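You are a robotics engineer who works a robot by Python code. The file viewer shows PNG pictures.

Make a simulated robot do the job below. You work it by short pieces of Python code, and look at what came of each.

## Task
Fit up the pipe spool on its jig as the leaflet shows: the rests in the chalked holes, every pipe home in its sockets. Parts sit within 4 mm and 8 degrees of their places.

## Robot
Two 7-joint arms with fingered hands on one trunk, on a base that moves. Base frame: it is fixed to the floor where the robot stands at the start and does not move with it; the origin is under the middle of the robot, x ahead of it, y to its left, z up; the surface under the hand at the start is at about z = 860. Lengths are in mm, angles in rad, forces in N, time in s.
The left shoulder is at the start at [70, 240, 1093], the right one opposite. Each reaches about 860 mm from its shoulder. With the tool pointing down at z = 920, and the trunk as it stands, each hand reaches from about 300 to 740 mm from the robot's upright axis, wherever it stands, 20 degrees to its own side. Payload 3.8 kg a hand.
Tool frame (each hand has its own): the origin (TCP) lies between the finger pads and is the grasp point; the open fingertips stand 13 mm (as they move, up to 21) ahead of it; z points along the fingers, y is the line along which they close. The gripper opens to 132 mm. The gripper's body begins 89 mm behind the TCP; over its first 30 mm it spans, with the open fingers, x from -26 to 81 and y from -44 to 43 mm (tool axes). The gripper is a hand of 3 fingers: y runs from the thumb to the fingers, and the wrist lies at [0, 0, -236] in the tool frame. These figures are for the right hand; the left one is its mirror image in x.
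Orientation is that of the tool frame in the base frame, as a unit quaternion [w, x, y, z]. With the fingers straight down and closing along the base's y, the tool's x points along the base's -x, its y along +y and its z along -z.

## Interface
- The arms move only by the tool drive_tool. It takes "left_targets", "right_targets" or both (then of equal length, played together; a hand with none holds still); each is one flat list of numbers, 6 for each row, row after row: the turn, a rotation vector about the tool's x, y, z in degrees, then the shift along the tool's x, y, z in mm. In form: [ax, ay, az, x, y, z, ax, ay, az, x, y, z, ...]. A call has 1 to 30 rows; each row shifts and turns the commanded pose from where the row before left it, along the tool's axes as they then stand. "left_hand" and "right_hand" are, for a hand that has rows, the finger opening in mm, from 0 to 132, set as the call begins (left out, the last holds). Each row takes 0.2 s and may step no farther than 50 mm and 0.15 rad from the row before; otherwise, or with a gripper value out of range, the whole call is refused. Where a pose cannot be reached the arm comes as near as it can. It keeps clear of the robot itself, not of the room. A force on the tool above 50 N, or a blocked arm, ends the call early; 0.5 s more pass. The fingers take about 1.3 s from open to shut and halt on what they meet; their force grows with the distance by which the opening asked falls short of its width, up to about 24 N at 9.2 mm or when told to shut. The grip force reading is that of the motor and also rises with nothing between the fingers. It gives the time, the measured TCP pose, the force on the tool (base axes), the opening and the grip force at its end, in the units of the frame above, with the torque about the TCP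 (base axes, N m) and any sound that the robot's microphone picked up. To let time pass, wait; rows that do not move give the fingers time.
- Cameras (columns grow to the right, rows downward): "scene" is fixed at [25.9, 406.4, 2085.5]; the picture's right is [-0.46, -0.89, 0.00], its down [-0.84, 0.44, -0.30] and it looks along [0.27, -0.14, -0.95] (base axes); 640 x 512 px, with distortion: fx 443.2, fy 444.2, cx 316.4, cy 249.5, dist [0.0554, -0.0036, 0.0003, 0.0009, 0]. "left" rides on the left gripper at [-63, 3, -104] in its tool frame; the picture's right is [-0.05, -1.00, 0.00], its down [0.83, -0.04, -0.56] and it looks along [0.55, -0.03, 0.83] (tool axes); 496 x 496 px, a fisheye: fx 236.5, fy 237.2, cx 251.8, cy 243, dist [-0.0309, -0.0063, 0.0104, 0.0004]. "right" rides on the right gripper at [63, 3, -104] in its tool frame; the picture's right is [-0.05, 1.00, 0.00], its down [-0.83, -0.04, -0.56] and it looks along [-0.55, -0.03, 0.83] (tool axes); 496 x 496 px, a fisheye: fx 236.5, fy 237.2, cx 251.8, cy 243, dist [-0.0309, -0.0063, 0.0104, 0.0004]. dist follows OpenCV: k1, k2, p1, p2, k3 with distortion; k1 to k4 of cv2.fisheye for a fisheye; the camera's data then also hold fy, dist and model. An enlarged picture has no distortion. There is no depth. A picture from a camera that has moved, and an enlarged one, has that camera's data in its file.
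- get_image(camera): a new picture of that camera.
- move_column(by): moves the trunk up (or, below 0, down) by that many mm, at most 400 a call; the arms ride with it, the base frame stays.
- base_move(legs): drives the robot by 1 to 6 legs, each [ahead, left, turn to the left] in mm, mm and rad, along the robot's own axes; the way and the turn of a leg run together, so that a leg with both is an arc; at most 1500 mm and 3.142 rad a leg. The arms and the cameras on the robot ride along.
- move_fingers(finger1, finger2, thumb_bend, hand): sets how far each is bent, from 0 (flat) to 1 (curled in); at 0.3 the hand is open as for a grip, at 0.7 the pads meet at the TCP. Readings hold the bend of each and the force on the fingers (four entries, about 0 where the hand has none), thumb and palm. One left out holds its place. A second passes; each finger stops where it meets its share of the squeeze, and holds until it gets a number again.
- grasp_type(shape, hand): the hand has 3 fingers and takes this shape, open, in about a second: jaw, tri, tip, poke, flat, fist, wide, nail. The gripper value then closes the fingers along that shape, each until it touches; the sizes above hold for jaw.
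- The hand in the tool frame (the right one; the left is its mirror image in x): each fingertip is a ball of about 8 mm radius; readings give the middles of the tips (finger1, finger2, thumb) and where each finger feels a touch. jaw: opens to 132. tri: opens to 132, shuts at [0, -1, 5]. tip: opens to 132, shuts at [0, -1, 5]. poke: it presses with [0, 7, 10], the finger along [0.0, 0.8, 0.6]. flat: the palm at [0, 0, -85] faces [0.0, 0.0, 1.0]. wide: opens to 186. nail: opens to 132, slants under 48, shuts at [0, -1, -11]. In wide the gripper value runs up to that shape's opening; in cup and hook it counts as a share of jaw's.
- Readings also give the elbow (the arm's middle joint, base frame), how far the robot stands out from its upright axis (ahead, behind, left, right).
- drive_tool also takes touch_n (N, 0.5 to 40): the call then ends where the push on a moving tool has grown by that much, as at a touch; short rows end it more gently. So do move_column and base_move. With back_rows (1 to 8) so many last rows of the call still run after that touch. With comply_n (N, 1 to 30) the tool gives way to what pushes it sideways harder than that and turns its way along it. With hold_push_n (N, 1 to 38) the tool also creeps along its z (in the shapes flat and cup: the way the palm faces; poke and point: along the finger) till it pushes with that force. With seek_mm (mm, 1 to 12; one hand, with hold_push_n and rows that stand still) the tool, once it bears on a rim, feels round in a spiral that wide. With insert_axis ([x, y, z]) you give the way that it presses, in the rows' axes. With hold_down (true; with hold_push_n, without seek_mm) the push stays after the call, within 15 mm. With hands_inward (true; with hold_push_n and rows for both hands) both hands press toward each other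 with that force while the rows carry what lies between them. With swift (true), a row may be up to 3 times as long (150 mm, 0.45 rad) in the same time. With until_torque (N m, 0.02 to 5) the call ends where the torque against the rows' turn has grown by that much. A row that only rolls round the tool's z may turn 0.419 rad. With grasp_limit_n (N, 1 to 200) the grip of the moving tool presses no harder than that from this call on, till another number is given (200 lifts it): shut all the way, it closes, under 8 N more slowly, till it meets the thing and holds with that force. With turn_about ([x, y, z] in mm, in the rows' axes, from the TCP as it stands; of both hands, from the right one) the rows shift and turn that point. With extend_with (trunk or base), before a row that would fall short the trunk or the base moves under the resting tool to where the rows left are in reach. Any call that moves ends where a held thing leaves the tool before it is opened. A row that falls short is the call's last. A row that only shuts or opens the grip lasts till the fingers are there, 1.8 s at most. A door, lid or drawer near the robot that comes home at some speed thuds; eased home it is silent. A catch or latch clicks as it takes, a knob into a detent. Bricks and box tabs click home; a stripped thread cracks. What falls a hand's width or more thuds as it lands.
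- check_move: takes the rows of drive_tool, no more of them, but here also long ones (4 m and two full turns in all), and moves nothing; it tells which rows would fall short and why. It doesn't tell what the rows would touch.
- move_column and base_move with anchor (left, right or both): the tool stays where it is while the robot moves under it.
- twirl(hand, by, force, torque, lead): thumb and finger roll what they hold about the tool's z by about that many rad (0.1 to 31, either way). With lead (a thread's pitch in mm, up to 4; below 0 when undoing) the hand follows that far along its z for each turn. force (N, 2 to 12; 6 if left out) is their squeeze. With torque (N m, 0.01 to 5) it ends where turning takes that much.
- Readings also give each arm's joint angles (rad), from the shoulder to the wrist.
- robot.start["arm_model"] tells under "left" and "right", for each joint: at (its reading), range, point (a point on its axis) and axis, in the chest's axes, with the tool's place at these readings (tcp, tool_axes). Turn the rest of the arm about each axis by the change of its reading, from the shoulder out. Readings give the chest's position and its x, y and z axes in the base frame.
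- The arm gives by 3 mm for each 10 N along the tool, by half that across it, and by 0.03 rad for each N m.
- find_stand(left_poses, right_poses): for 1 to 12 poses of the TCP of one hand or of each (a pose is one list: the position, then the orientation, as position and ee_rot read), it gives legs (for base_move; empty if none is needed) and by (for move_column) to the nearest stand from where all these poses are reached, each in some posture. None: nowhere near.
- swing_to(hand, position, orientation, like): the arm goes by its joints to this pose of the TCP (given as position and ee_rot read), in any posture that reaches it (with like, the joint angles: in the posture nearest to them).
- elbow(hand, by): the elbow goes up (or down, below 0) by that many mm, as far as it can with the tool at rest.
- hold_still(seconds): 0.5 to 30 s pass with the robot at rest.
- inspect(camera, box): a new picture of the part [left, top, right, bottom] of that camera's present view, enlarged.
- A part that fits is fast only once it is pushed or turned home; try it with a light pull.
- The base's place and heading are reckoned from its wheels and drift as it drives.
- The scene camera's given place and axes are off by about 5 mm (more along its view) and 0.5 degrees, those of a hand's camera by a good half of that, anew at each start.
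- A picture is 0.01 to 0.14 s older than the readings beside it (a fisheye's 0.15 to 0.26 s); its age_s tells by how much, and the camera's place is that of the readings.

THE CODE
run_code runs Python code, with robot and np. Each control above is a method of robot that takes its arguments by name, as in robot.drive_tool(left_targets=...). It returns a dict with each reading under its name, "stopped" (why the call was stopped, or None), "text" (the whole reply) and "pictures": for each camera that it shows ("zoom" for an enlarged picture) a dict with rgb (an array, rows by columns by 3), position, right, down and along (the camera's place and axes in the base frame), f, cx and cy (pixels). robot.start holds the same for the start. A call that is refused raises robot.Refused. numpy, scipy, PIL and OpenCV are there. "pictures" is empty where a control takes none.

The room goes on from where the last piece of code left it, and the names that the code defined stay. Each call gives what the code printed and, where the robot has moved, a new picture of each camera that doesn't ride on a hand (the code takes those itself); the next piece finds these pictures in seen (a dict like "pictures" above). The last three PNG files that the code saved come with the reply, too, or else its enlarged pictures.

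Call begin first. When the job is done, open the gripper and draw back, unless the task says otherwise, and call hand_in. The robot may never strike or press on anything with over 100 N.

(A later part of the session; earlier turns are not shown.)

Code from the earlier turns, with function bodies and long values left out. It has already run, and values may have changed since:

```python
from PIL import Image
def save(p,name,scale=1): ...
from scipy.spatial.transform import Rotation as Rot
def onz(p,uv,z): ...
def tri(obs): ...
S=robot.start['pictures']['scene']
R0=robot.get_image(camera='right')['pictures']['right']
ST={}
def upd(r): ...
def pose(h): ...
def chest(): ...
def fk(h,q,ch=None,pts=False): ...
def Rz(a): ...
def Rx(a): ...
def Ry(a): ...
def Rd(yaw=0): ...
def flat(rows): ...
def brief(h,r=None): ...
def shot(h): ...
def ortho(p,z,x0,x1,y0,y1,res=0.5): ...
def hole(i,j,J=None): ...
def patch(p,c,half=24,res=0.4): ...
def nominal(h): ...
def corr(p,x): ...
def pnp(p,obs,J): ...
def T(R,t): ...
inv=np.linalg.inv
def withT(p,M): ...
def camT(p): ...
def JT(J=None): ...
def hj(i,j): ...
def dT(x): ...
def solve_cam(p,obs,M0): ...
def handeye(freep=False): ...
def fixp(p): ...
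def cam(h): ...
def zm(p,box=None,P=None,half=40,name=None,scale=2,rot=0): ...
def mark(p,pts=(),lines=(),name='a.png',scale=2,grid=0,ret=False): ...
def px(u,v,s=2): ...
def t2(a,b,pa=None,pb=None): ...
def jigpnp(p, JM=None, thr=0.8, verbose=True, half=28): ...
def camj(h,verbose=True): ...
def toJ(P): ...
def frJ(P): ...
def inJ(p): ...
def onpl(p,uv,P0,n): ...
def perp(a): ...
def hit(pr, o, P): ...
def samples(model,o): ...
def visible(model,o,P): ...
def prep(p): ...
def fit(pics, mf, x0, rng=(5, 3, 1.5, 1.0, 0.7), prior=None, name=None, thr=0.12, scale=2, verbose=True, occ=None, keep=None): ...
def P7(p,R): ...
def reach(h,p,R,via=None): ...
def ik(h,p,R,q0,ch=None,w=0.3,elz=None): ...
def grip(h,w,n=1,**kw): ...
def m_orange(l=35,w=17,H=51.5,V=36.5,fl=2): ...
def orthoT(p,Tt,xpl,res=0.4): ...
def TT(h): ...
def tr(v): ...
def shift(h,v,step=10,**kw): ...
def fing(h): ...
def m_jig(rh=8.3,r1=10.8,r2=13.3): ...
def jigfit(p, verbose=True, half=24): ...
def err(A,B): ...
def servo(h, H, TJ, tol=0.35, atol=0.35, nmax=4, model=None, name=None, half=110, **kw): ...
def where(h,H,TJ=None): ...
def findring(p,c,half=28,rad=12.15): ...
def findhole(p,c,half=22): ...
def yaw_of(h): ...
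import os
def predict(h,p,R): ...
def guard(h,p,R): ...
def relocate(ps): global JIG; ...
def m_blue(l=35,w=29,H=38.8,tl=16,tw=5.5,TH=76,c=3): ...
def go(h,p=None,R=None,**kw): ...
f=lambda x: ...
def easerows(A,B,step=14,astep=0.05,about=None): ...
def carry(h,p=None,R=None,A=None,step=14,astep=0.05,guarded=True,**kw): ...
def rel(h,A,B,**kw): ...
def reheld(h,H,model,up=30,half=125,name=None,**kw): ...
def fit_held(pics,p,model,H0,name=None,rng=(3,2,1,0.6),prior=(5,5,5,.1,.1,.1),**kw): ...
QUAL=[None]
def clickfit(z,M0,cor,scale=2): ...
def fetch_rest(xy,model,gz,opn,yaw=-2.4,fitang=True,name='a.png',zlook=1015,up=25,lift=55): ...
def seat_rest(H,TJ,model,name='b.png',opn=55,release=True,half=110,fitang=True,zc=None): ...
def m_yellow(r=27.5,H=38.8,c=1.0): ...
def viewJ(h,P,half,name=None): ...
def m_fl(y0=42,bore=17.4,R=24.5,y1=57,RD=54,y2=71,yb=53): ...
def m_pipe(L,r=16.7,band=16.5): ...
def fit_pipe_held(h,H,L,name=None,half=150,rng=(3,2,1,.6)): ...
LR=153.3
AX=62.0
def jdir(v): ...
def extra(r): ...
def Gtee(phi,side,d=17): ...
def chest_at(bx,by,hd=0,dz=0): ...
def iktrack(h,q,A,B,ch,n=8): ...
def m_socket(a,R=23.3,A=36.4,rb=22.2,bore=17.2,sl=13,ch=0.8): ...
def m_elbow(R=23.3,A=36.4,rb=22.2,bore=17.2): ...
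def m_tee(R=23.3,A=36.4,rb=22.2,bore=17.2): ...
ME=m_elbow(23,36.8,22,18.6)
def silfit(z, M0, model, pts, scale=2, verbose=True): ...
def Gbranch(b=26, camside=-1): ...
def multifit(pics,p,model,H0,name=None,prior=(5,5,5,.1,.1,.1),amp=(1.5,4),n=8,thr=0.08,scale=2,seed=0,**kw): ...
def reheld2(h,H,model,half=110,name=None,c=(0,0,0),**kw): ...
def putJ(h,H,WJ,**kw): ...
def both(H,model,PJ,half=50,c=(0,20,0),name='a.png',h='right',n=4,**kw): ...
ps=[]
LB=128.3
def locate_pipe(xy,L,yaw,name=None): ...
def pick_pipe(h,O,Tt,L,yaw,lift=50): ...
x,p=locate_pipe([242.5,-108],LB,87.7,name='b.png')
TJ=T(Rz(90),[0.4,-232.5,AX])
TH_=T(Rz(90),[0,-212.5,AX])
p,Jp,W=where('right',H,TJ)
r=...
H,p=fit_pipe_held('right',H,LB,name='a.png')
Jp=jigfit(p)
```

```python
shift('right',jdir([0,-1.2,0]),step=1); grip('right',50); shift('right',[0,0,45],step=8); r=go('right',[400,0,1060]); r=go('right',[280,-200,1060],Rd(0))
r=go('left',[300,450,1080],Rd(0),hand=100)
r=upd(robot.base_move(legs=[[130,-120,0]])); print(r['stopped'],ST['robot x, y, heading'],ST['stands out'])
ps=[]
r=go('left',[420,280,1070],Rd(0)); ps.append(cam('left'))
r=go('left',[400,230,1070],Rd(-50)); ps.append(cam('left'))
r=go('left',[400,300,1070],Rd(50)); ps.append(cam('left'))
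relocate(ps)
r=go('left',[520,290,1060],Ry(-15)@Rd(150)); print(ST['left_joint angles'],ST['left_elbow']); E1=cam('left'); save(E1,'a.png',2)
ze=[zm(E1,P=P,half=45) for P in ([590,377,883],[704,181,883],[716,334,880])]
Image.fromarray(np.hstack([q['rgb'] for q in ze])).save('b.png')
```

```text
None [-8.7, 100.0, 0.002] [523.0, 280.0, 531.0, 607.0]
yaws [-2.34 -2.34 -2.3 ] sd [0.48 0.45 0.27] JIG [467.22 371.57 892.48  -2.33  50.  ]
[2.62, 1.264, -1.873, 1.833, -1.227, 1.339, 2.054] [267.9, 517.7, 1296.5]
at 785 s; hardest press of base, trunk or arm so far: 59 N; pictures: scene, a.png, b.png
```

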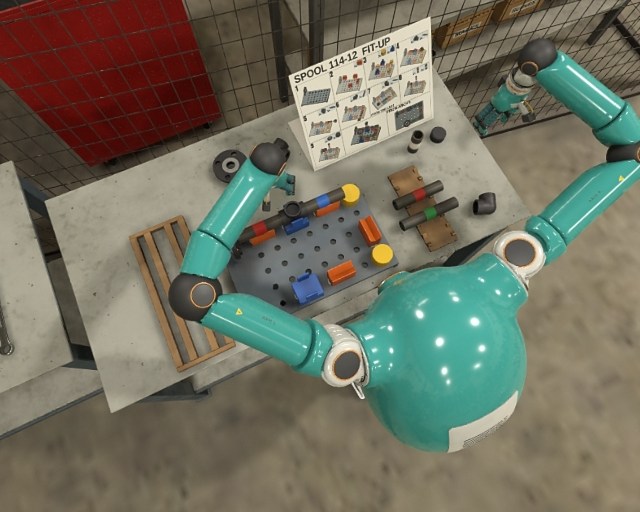

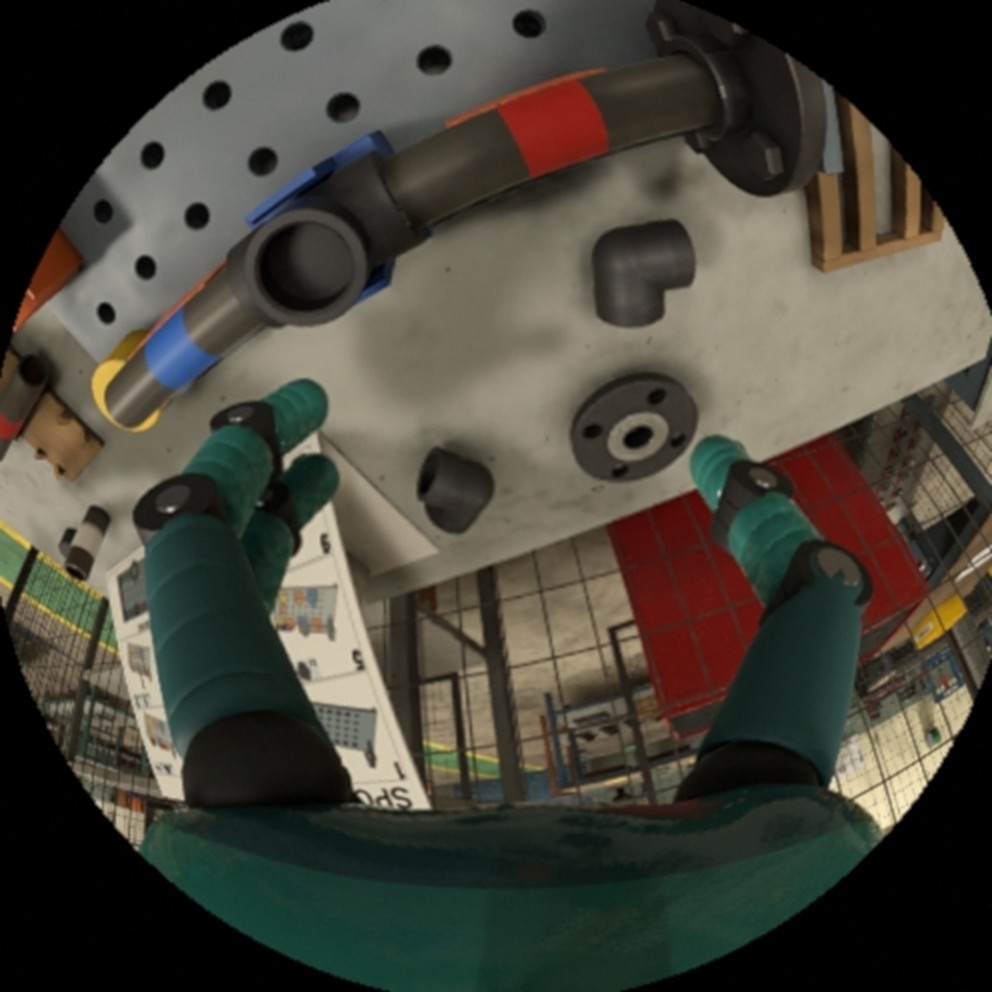

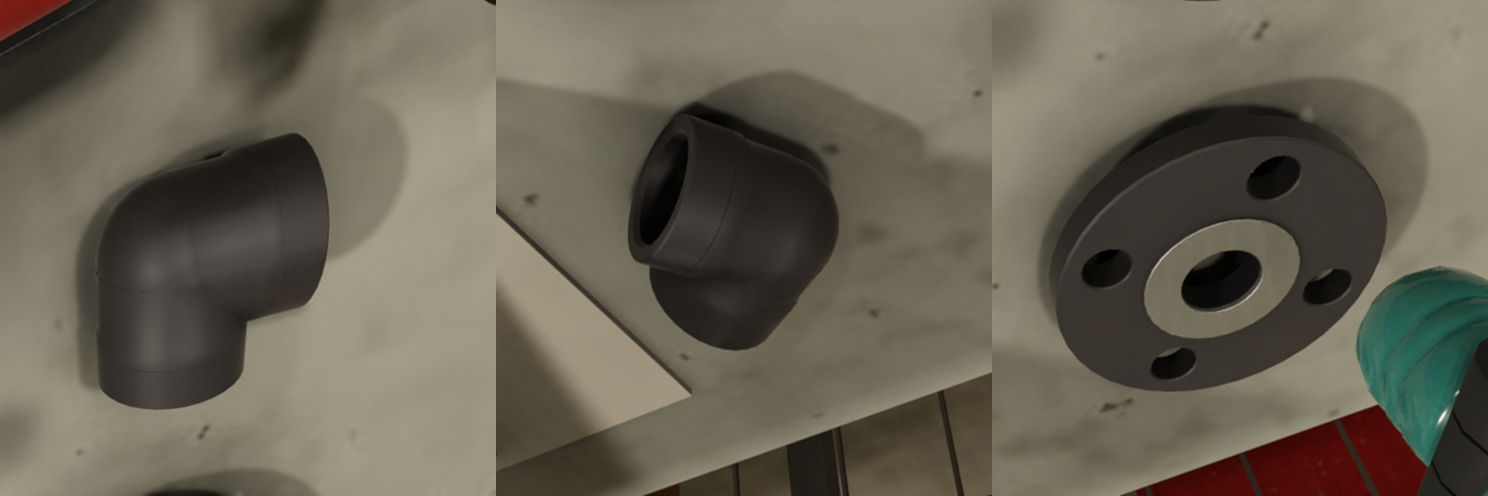

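```python
def fit_flat(z,c,model,yaws,name=None,zz=883,scale=1):
    best=None
    for yw in yaws:
        e=Rz(yw+45)@[8,0,0]
        x=fit([z],lambda x:(T(Rz(x[3]),x[:3]),model),[c[0]-e[0],c[1]-e[1],zz,yw],rng=(9,6,3,1.5,.7),prior=[20,20,0.5,40],verbose=False,thr=0.15)
        sc=QUAL[0][0]*QUAL[0][2]
        if best is None or sc>best[0]: best=(sc,x)
    return fit([z],lambda x:(T(Rz(x[3]),x[:3]),model),best[1],rng=(1.5,.7),prior=[20,20,0.5,40],thr=0.08,name=name,scale=scale)
c2=onz(ze[0],(205,270),883); c1=onz(ze[1],(738-496,232),883); print(c2,c1)
X2=fit_flat(ze[0],c2,ME,range(-60,20,15),name='a.png'); X1=fit_flat(ze[1],c1,ME,range(180,290,15),name='b.png')
Image.fromarray(np.hstack([np.array(Image.open(n)) for n in('a.png','b.png')])).save('a.png'); os.remove('b.png')
print('leaflet feet',onz(E1,[px(318,435),px(440,553),px(370,575)],860))
# top left corner of the leaflet from the scene and the start picture of the right camera
print(tri([(S,(289,74)),(R0,(317,369))]),tri([(S,(430,17)),(R0,(153,358))]))
```

```text
[582.19 377.94 883.  ] [695.85 181.94 883.  ]
fit [574.09, 369.71, 881.16, -14.33] n [112] med 0.104 in 0.84
fit [697.05, 191.98, 882.88, 211.62] n [172] med 0.071 in 0.88
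leaflet feet [[597.94 109.49 860.  ]
 [790.51 105.92 860.  ]
 [782.28  17.38 860.  ]]
(array([ 747.11,  106.34, 1133.32]), [2.881755359115012, 2.881755359115119]) (array([ 741.8 , -302.83, 1112.92]), [11.466214402371103, 11.466214402371106])
at 785 s; hardest press of base, trunk or arm so far: 59 N; pictures: a.png
```

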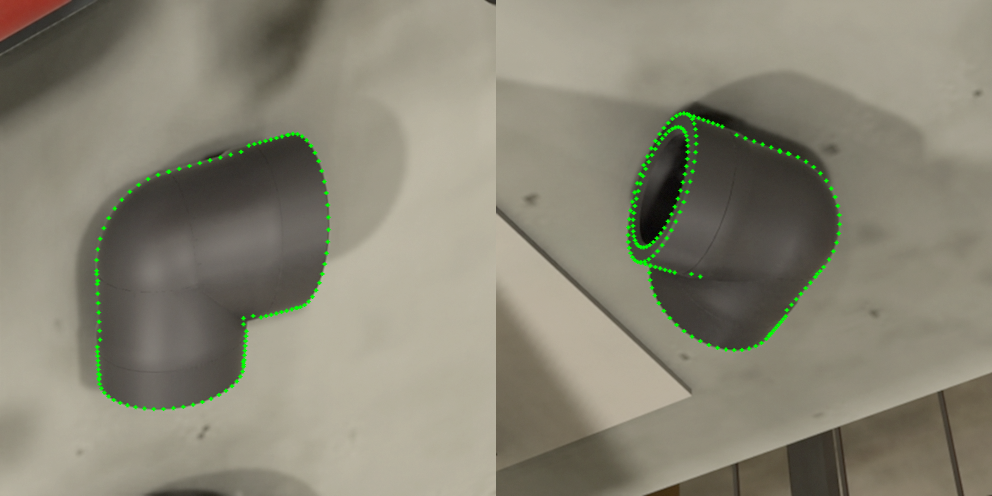

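```python
def Gelb(phi,off=8.0,dz=-1.0):
    e=np.array([1,1,0])/np.sqrt(2); x0=np.array([1,-1,0])/np.sqrt(2); u=np.cos(np.radians(phi))*np.array([0,0,1.])+np.sin(np.radians(phi))*x0
    y=-e; z=-u; return T(np.array([np.cross(y,z),y,z]).T,off*e+[0,0,dz]+4.5*u)
WE=T(Rz(X1[3]),X1[:3]); GE=Gelb(20); G=WE@GE
P1=JT()@T(Rz(90),[0,-318,62])@GE
q,e,m,el,elm=iktrack('left',np.array(ST['left_joint angles']),TT('left'),T(Rd(50),[520,250,1050]),chest()); q,e,m,el,elm=iktrack('left',q,T(Rd(50),[520,250,1050]),G,chest()); print(q,e,m,el)
q,e,m,el,elm=iktrack('left',q,G,P1,chest()); print(q,e,m,el)
r=go('left',[520,270,1060],Rd(60)); pre=tr([0,8,0])@G@tr([0,0,-110]); r=go('left',pre[:3,3]+[-20,20,20],pre[:3,:3],hand=70,step=25)
pre=tr([0,4,0])@G@tr([0,0,-60]); r=go('left',pre[:3,3],pre[:3,:3],step=15,touch_n=5); print(brief('left',r),ST['left_joint angles'])
def look_flat(h,W,model,half=80,name=None,scale=1.5):
    p=cam(h); z=zm(p,P=W[:3,3],half=half); yaw=np.degrees(np.arctan2(W[1,0],W[0,0]))
    x=fit([z],lambda x:(T(Rz(x[3]),x[:3]),model),np.r_[W[:3,3],yaw],rng=(4,2,1,.6),prior=[9,9,2,9],thr=0.1,name=name,scale=scale); return T(Rz(x[3]),x[:3]),p
WE,p=look_flat('left',WE,ME,name='a.png'); save(p,'b.png',1.5)
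```

```text
[ 2.07  0.73 -1.66  1.13 -1.48  1.08 -0.93] 0.00022648288695597667 0.4755099531040834 [ 390.72  394.28 1159.37]
[ 2.06  0.71 -1.31  1.52 -1.1   1.46 -2.72] 0.0002212928212027392 0.28353778421720977 [ 390.86  389.64 1163.7 ]
left p=[675.9 191.4 943.5] z=[ 0.33 -0.08 -0.94] yaw=-13.4 F=[0.0, -0.4, -0.5] T=[0.01, -0.04, -0.02] w=70.1 gf=0.0 [2.143, 0.803, -1.616, 1.229, -1.468, 1.176, -0.906]
fit [694.98, 192.89, 881.96, -148.84] n [104] med 0.124 in 0.82
at 795 s; hardest press of base, trunk or arm so far: 59 N; pictures: scene, a.png, b.png
```

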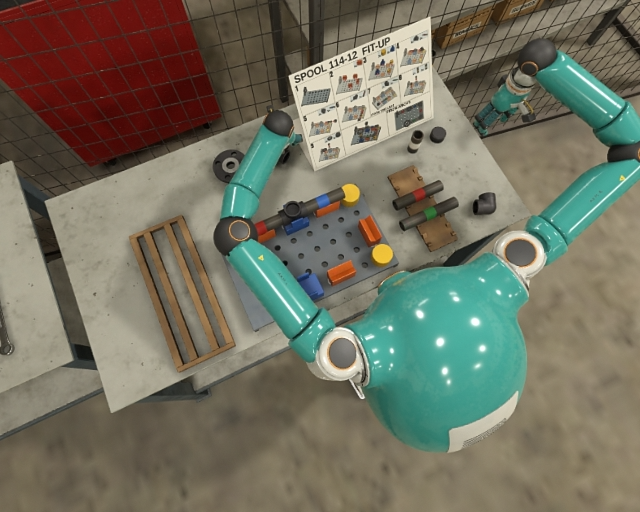

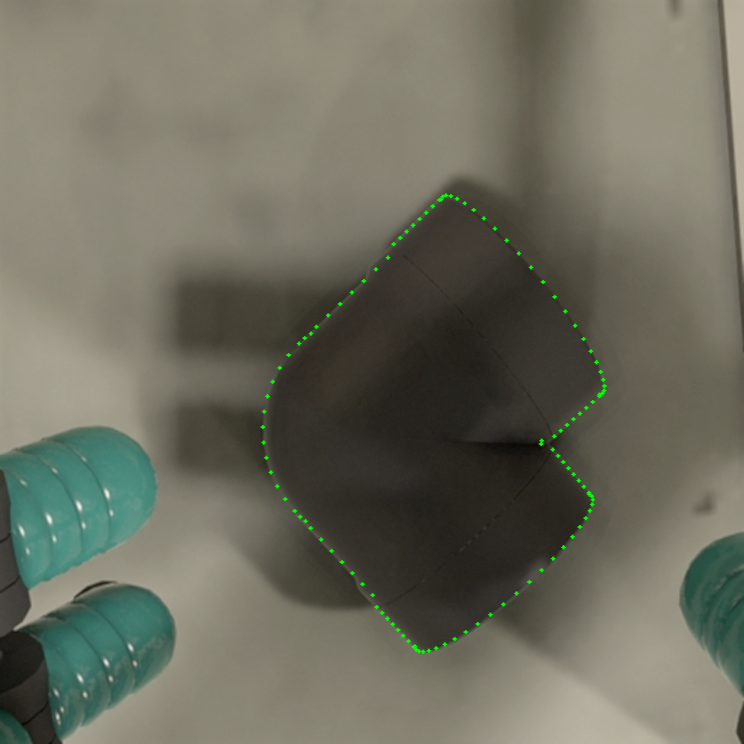

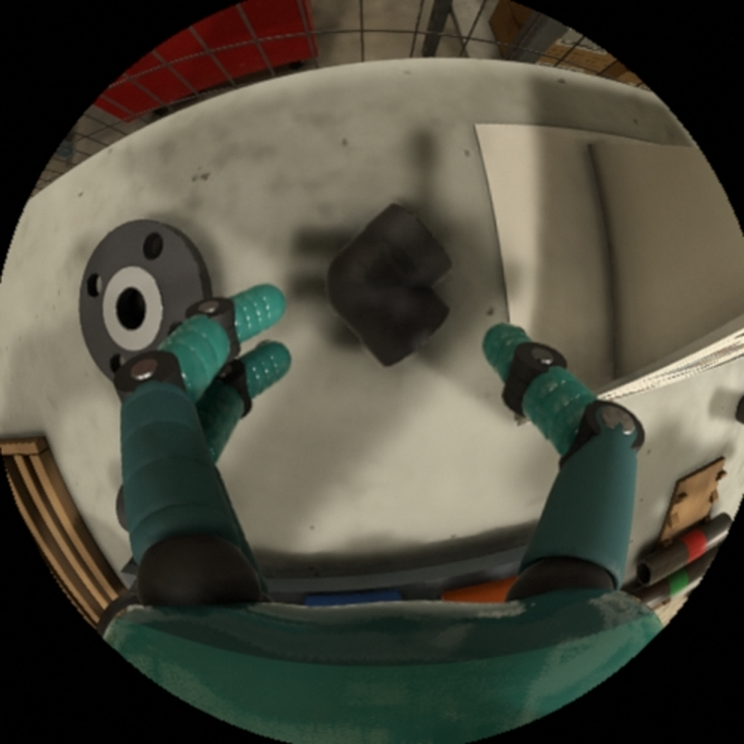

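```python
G=WE@GE
r=rel('left',p['Tt'],G,step=6,touch_n=4); print(brief('left',r))
if not r['stopped']:
    grip('left',0); print(fing('left'),ST.get('left_touch'))
    r=carry('left',pose('left')[0]+[0,3,30],step=4); print(brief('left',r))
    H,p=reheld2('left',inv(GE),ME,c=(8,8,0),name='a.png',scale=1.5); print(err(inv(H),GE))
```

```text
left p=[692.3 186.  884.6] z=[ 0.33 -0.09 -0.94] yaw=-13.6 F=[0.5, -0.6, 0.3] T=[-0.01, 0.01, 0.02] w=70.1 gf=0.0
w=49.6 gf=24.4 ff=[10.9, 11.4, 0.0, 0.0, 22.5, 0.0] tips=[[-11.7, 33.1, 5.7], [12.1, 32.6, 4.4], [0.4, -32.3, 2.7]] [[-8.9, 28.1, 3.5], [9.1, 29.3, 5.4], [0.2, -28.8, 1.4]]
left p=[692.7 188.9 915.5] z=[ 0.33 -0.09 -0.94] yaw=-13.6 F=[-0.3, 1.0, -4.4] T=[0.02, 0.03, 0.0] w=49.0 gf=23.8
multi delta [-0.01 -1.05 -0.01] [ 0.56  2.47 -1.24] q (89, 0.038, 0.97)
(array([-0.26,  1.23,  0.24]), array([-0.56, -2.47,  1.24]))
at 802 s; hardest press of base, trunk or arm so far: 59 N; pictures: scene, a.png
```

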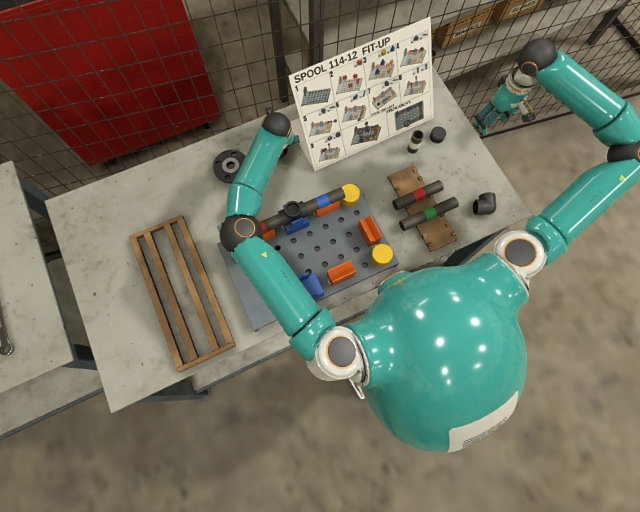

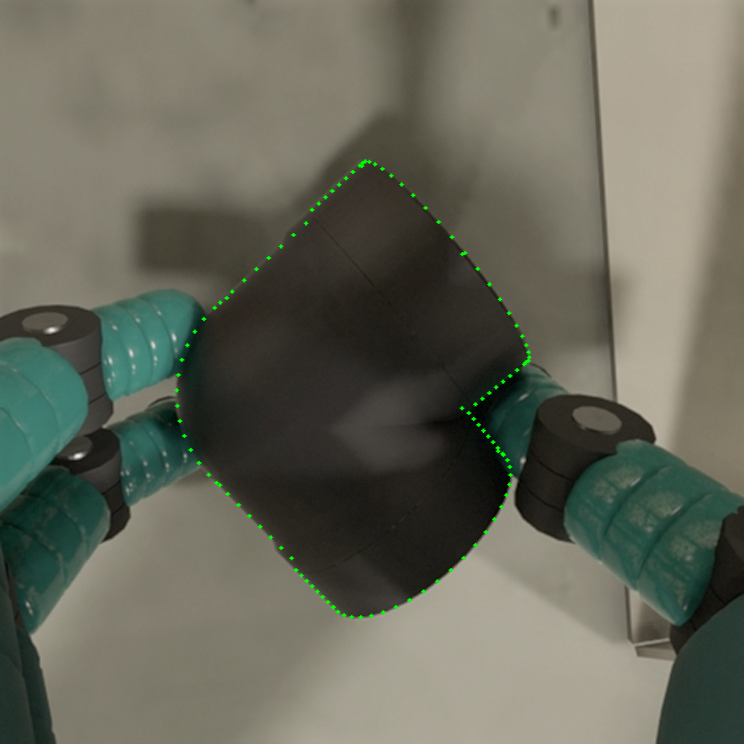

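```python
def putW(h,H,W,**kw):
    G=W@inv(H); return carry(h,G[:3,3],G[:3,:3],**kw)
putW('left',H,T(Rz(211),[610,215,950]),step=10); putW('left',H,T(Rz(170),[540,170,1005])); putW('left',H,T(Rz(110),[480,60,1000]))
TE1=T(Rz(90),[0,-300,62]); TJ=T(Rz(90),[0.6,-319,62])
putJ('left',H,tr([0,0,25])@TJ,step=6); print(ST['left_joint angles'],ST['left_elbow'])
Rr=Rz(-15)@Rx(25)@Rd(90); r=go('right',[330,-150,1040],Rd(45)); r=go('right',[380,-90,990],Rr); print(brief('right'),ST['right_joint angles'],ST['right_elbow'])
H,p,Jp,W1,W2=both(H,ME,[0,-300,75],c=(8,8,0),h='left',half=55); print(err(W1,TJ),err(W2,TJ)); save(p,'b.png',1.5)
```

```text
[2.128, 0.7, -1.306, 1.485, -1.073, 1.517, -2.677] [386.5, 379.6, 1181.5]
right p=[381.8 -88.5 989.6] z=[ 0.11  0.41 -0.91] yaw=74.7 F=[0.2, -0.2, -0.9] T=[-0.02, -0.01, 0.03] w=49.6 gf=0.1 [1.735, 1.737, -1.026, 2.321, 2.03, -1.162, -1.859] [180.3, -429.6, 1190.6]
jig n 7 res 0.06 d at tcp [-2.17 -1.81  0.77]
multi delta [0.18 0.25 0.25] [1.02 1.15 0.71] q (91, 0.048, 0.89)
jig n 4 res 0.03 d at tcp [-0.7  -0.05 -0.5 ]
multi delta [ 2.67 -0.23 -0.36] [ 1.56 -0.84  0.62] q (151, 0.07, 0.92)
(array([-1.15, -1.01, 26.54]), array([-1.62,  0.85,  0.64])) (array([-0.96,  1.65, 26.1 ]), array([-0.78,  2.42,  1.23]))
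at 822 s; hardest press of base, trunk or arm so far: 59 N; pictures: scene, a.png, b.png
```

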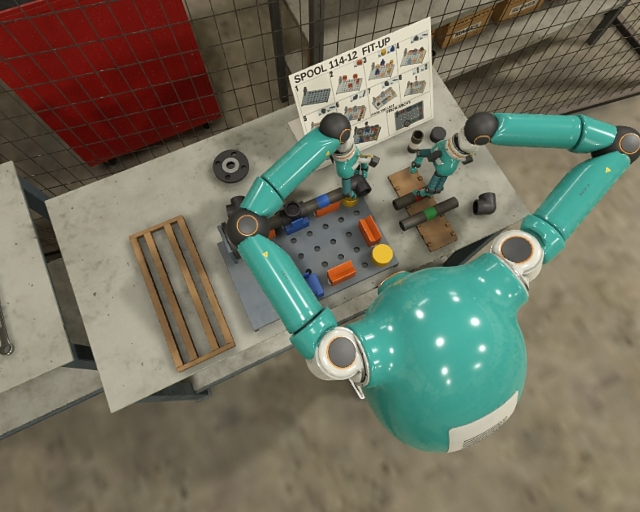

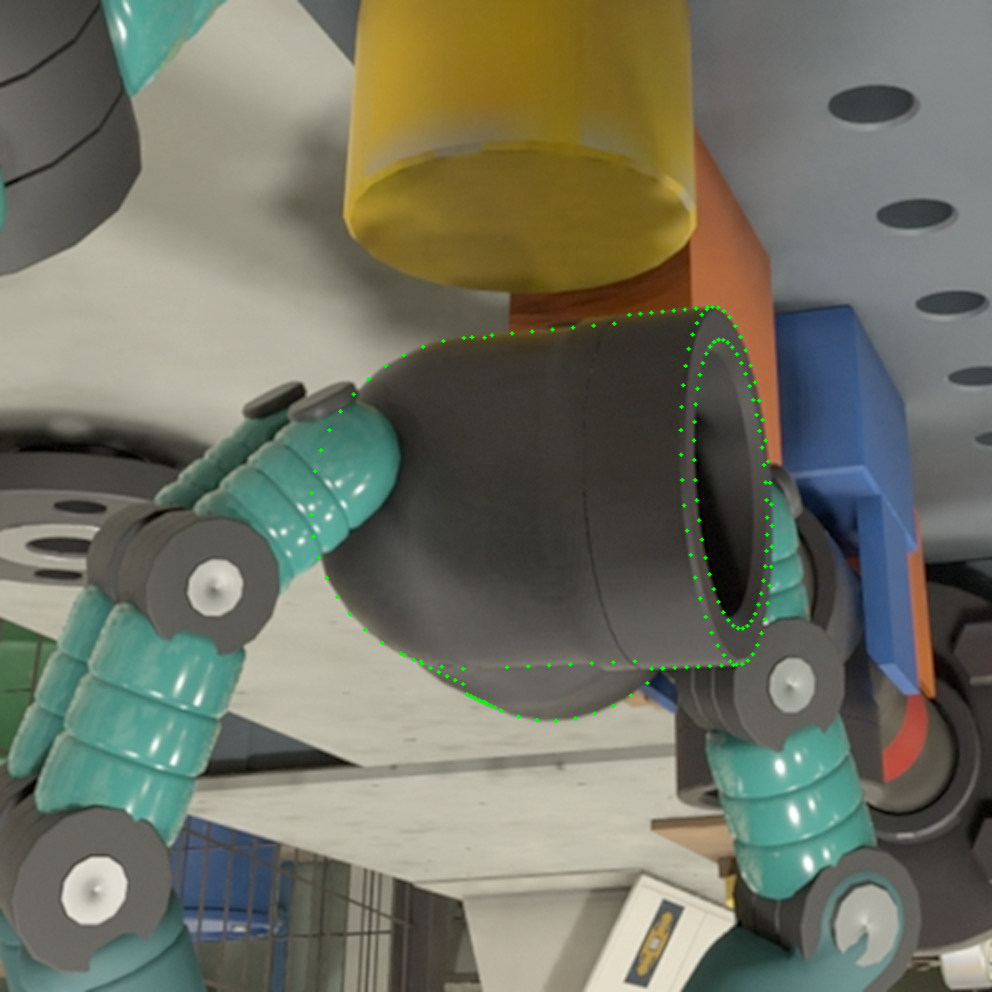

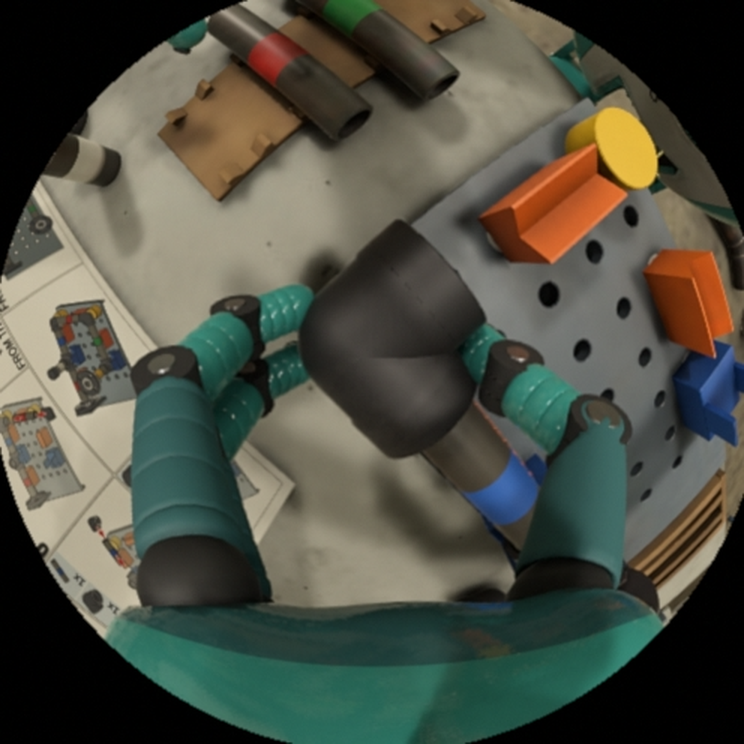

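```python
H=H@T(Rot.from_rotvec(0.5*Rot.from_matrix(W1[:3,:3].T@W2[:3,:3]).as_rotvec()).as_matrix(),[0,0,0])
zb=zm(p,P=frJ([0,-250,62]),half=90); qb=withT(zb,inv(Jp)@camT(zb))
xb=fit([qb],lambda x:(T(Rz(90+x[3]),x[:3]),m_pipe(LB)),[0.5,-212,62,0],rng=(3,2,1,.6),prior=[3,3,1,1],keep=lambda P:P[:,0]>-45)
TJ=T(Rz(90),[xb[0],-319,62])
p,Jp,H=servo('left',H,tr([0,0,4])@TJ,tol=0.6,atol=0.6,nmax=3)
r=shift('left',[0,0,-4],step=1,touch_n=3); print(brief('left',r)[:150]); p,Jp,W=where('left',H,TJ)
r=shift('left',jdir([0,26,0]),step=1.2,touch_n=8); print(brief('left',r)[:150],extra(r)[2:])
H,p,Jp,W1,W2=both(H,ME,[0,-300,62],c=(8,8,0),h='left',half=55); print(err(W1,TE1),err(W2,TE1),ST['left_mean force']); zm(p,P=frJ([0,-275,62]),half=100,name='b.png');
```

```text
fit [0.92, -211.69, 62.45, -0.39] n [99] med 0.123 in 0.81
jig n 7 res 0.06 d at tcp [-2.17 -1.83  0.76]
 err [-1.47 -1.03 22.52] [-1.19  1.62  0.92]
 err [0.96 0.06 0.53] [ 0.08  0.02 -0.18]
 err [-0.24 -0.63  0.36] [ 0.05  0.01 -0.17]
 err [-0.05 -0.46 -0.17] [0.05 0.07 0.37]
left p=[450.8  61.5 956.8] z=[-0.21 -0.18 -0.96] yaw=-136.6 F=[-0.5, 0.8, -3.2] T=[-0.05, -0.01, 0.03] w=48.6 gf=24.5
 at [-1.14  0.73 -0.06] [0.03 0.02 0.3 ] F [-0.35, -0.27, -3.47] T [-0.02, -0.02, 0.0]
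left p=[451.6  80.3 956.3] z=[-0.21 -0.18 -0.96] yaw=-136.7 F=[-0.2, -3.3, -3.0] T=[0.02, 0.0, -0.05] w=48.7 gf=23.7 STOP: stopped in row 22 (left han ["stopped in row 22 (left hand): the force on the tool changed by as much as was asked; the commanded pose now lies on the row's line, as far along as the tool got"]
jig n 9 res 0.05 d at tcp [-1.82 -1.05  1.19]
multi delta [-0.68  0.43  0.79] [-0.06  1.1  -1.14] q (88, 0.06, 0.84)
jig n 5 res 0.05 d at tcp [-1.23 -0.6  -0.41]
multi delta [0.41 0.64 0.11] [ 0.38 -1.29  0.63] q (146, 0.085, 0.86)
(array([-0.33,  0.35,  0.19]), array([-1.37, -0.14, -0.89])) (array([-0.96,  0.78,  0.29]), array([-0.08,  0.24, -0.27])) [1.4, -4.3, -0.23]
at 834 s; hardest press of base, trunk or arm so far: 59 N; pictures: scene, a.png, b.png
```

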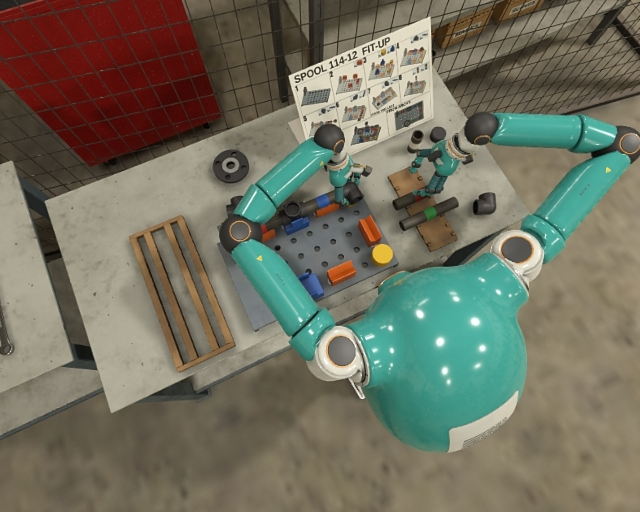

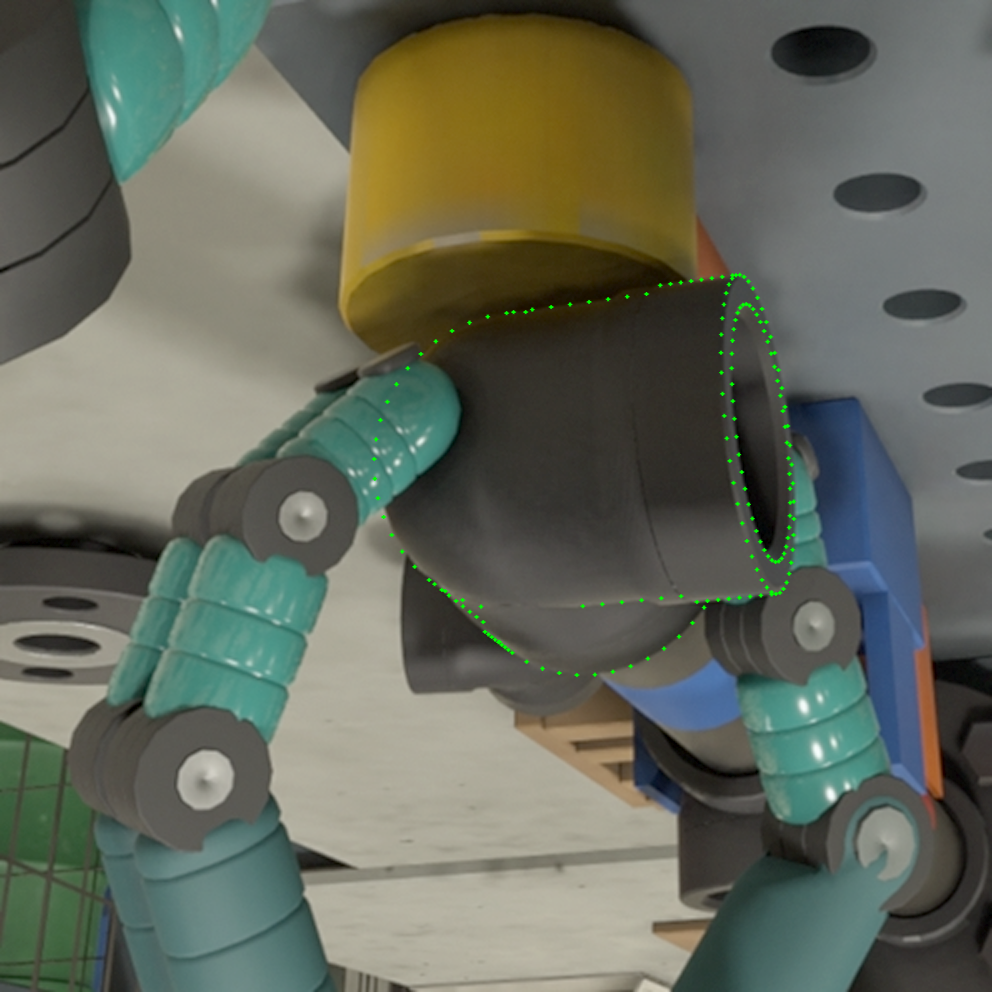

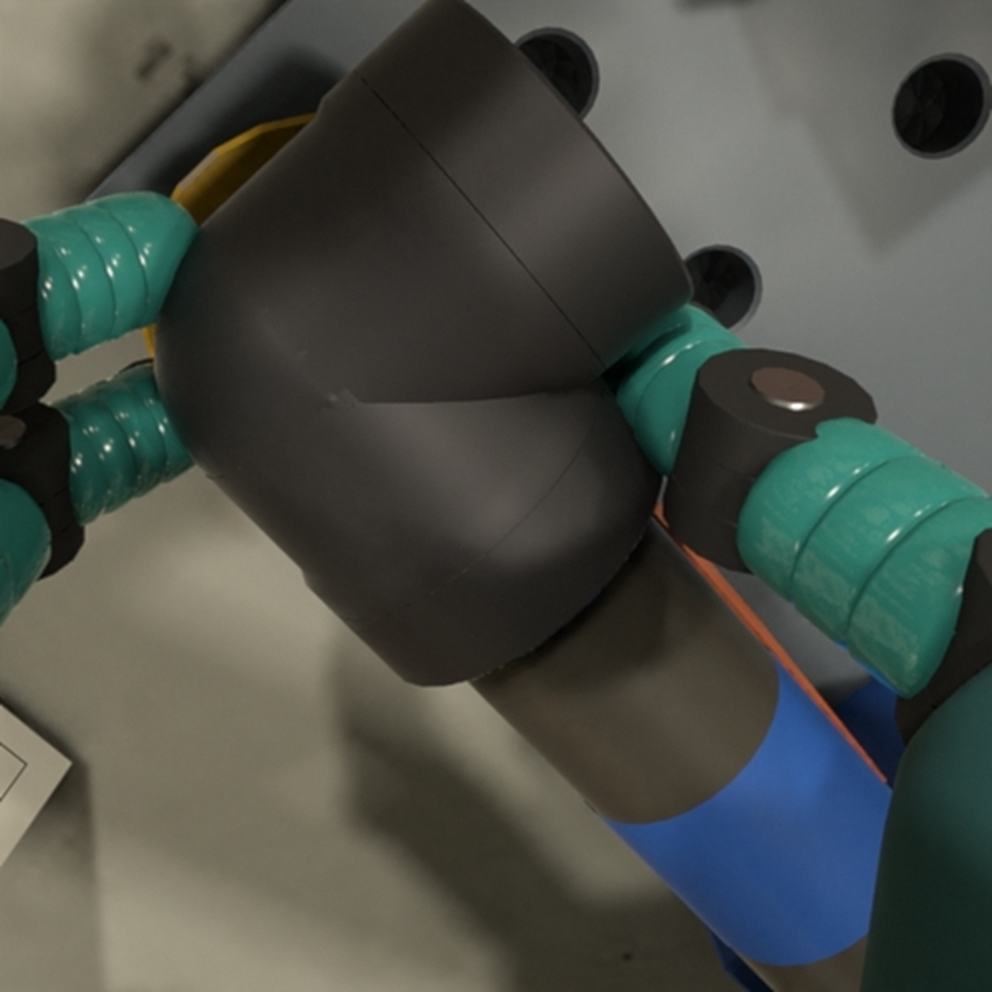

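```python
HE1=H.copy()
r=go('right',[373,-112,1000],Rd(87.7))
x,p=locate_pipe([374,-113],LR,87.7)
H=pick_pipe('right',x,p['Tt'],LR,x[3])
r=carry('right',[350,-100,985],Rd(40)); r=carry('right',[335,-40,990],Rd(-2.3))
H,p=fit_pipe_held('right',H,LR,name='a.png'); print(H,ST['right_joint angles'],ST['right_elbow'],ST['left_mean force'])
```

```text
[1.857, 1.454, -1.065, 2.264, 1.892, -1.648, -1.831] [261.6, -386.0, 1178.4]
fit [374.64, -114.07, 884.56, 87.51] n [184] med 0.271 in 0.53
fit [373.55, -113.21, 882.76, 87.64] n [175] med 0.13 in 0.72
right p=[ 375.6 -113.5  887.3] z=[ 0. -0. -1.] yaw=87.9 F=[0.5, 0.3, 0.2] T=[-0.06, 0.03, 0.02] w=44.7 gf=0.1
w=29.1 gf=23.8 ff=[10.7, 11.6, 0.1, 0.1, 22.2, 0.0] tips=[[12.5, 23.7, 4.7], [-12.3, 22.1, 5.2], [-0.5, -21.5, 3.5]]
right p=[ 376.  -113.4  936.1] z=[ 0. -0. -1.] yaw=87.9 F=[0.0, -0.2, -3.8] T=[-0.01, -0.01, 0.01] w=29.1 gf=24.0
held delta [-0.03  0.88  1.86] [-0.    0.83 -0.23] q (317, 0.148, 0.83)
[[-1.   -0.   -0.01  0.03]
 [-0.    1.   -0.    0.88]
 [ 0.01  0.   -1.    1.64]
 [ 0.    0.    0.    1.  ]] [2.065, 1.258, -1.178, 2.334, 1.967, -1.592, 0.028] [307.1, -336.1, 1207.2] [-0.19, -2.96, 0.98]
at 855 s; hardest press of base, trunk or arm so far: 59 N; pictures: scene, a.png
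```

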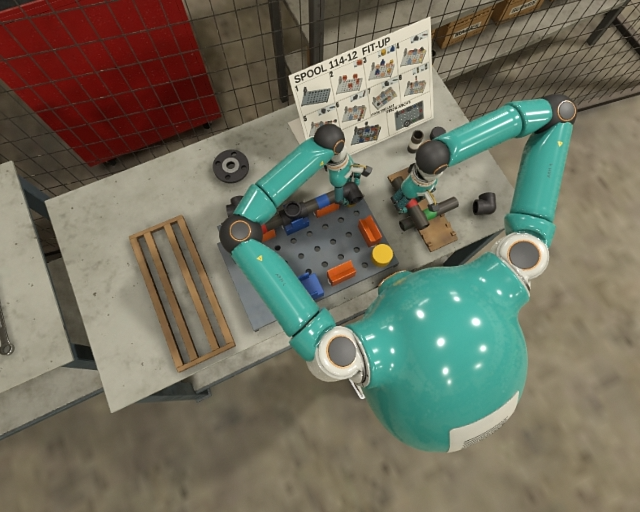

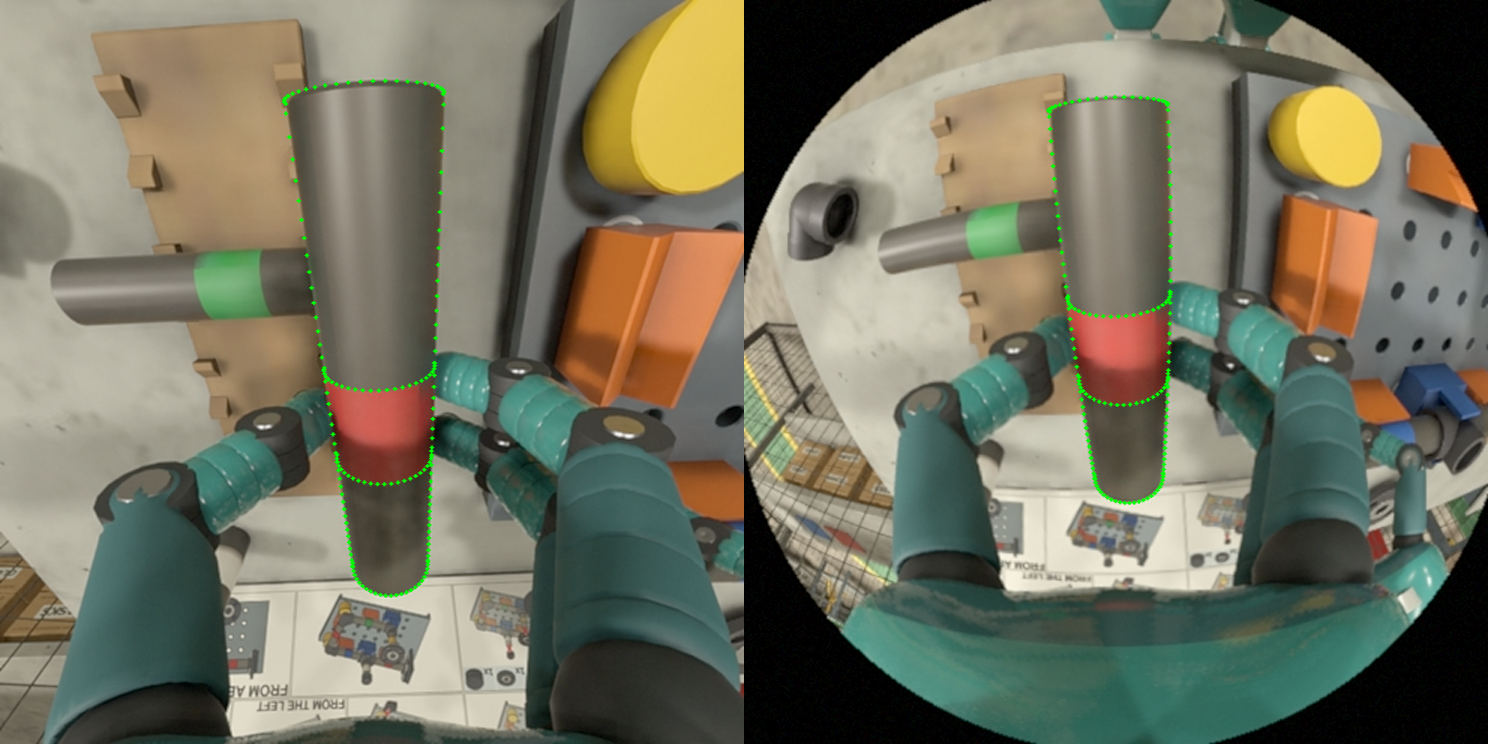

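```python
TJ=T(Rz(0),[-121,-299.6,AX]); TH_=T(Rz(0),[-100,-300,AX])
putJ('right',H,tr([-10,0,28])@TJ,step=8,touch_n=5)
H,p=fit_pipe_held('right',H,LR)
p,Jp,H=servo('right',H,tr([0,0,7])@TJ,tol=0.7,atol=0.4,nmax=3)
save(p,'a.png',2); pl=cam('left'); save(pl,'b.png',1.5); print(ST['left_mean force'],brief('left'))
```

```text
held delta [ 0.02 -0.03  0.13] [ 0.   -0.19  0.06] q (314, 0.2, 0.7)
jig n 8 res 0.07 d at tcp [-1.32 -0.88  0.09]
 err [-10.26  -0.84  21.11] [-0.26 -0.2  -0.32]
 err [-0.67  0.44 -0.05] [ 0.08 -0.03 -0.13]
 err [-0.09 -0.61 -0.26] [ 0.12 -0.01  0.38]
[-0.6, -3.04, 0.66] left p=[451.6  80.5 956.4] z=[-0.2  -0.19 -0.96] yaw=-136.7 F=[-1.3, -3.3, 1.0] T=[0.01, -0.07, 0.06] w=48.1 gf=24.0
at 865 s; hardest press of base, trunk or arm so far: 59 N; pictures: scene, a.png, b.png
```

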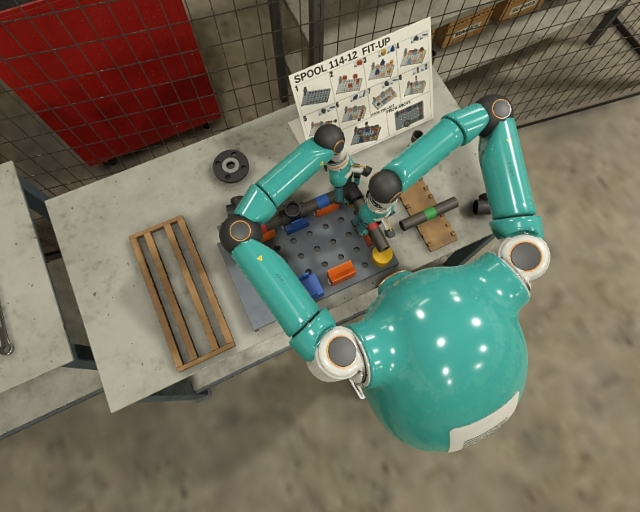

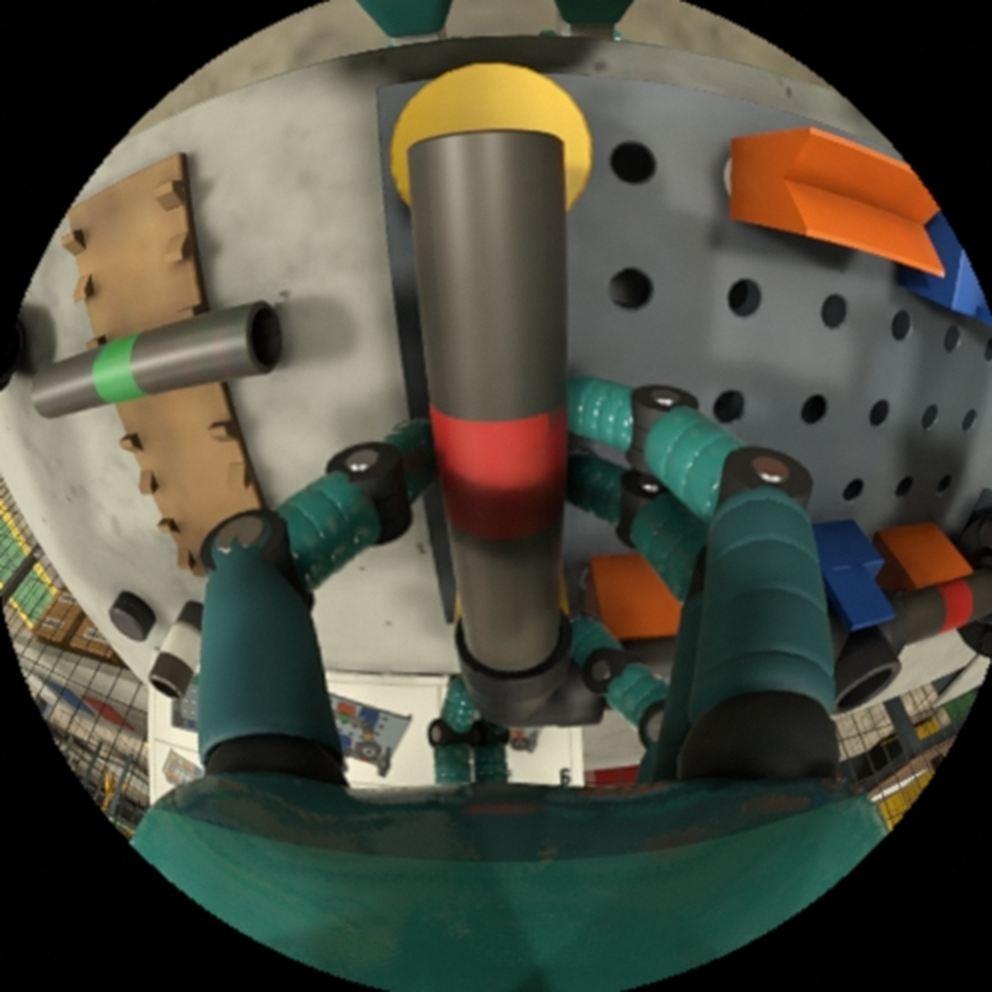

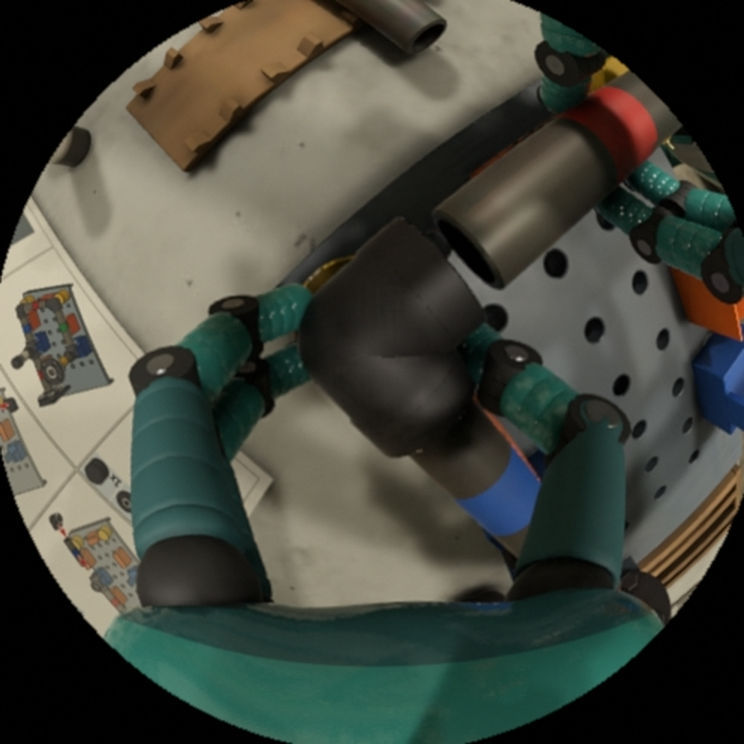

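```python
r=shift('right',[0,0,-10],step=1,touch_n=3.5); print(brief('right',r)[:140])
p,Jp,W=where('right',H,TJ)
if abs(W[2,3]-AX)<1.2:
    r=shift('right',jdir([27,0,0]),step=1.2,touch_n=6); print(brief('right',r)[:140],extra(r)[2:])
H,p=fit_pipe_held('right',H,LR); Jp=jigfit(p); print(err(inv(Jp)@p['Tt']@H,TH_),ST['right_mean force'],ST['left_mean force'])
HE1,pl=reheld2('left',HE1,ME,c=(8,8,0),n=4,name='a.png'); Jl=jigfit(pl); print(err(inv(Jl)@pl['Tt']@HE1,TE1))
```

```text
right p=[336.5  76.8 955.1] z=[ 0.01 -0.   -1.  ] yaw=-1.8 F=[-1.0, -0.4, -2.3] T=[0.0, 0.03, -0.04] w=29.0 gf=24.4 STOP: stopped in row 10 
 at [ 0.5  -0.35 -0.4 ] [ 0.01 -0.13  0.27] F [-0.17, 0.08, -2.77] T [-0.04, 0.02, 0.0]
right p=[357.6  74.3 955.1] z=[ 0.01 -0.   -1.  ] yaw=-1.7 F=[-1.0, 0.3, -1.5] T=[0.01, 0.0, 0.01] w=28.9 gf=24.5 STOP: stopped in row 23 (r ["stopped in row 23 (right hand): the force on the tool changed by as much as was asked; the commanded pose now lies on the row's line, as far along as the tool got"]
held delta [-0.07 -0.59  0.05] [-0.    0.43 -0.33] q (311, 0.169, 0.68)
jig n 9 res 0.08 d at tcp [-1.25 -0.03 -0.11]
(array([ 2.14, -0.56, -0.53]), array([0.12, 0.68, 0.12])) [-1.2, -0.53, -2.43] [1.09, -0.52, -2.78]
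multi delta [-0.08 -0.09 -0.98] [-0.75 -1.56  0.51] q (93, 0.041, 0.89)
jig n 5 res 0.07 d at tcp [-2.13 -1.84 -0.01]
(array([ 1.38,  0.06, -0.35]), array([ 0.36, -1.37, -0.06]))
at 874 s; hardest press of base, trunk or arm so far: 59 N; pictures: scene, a.png
```

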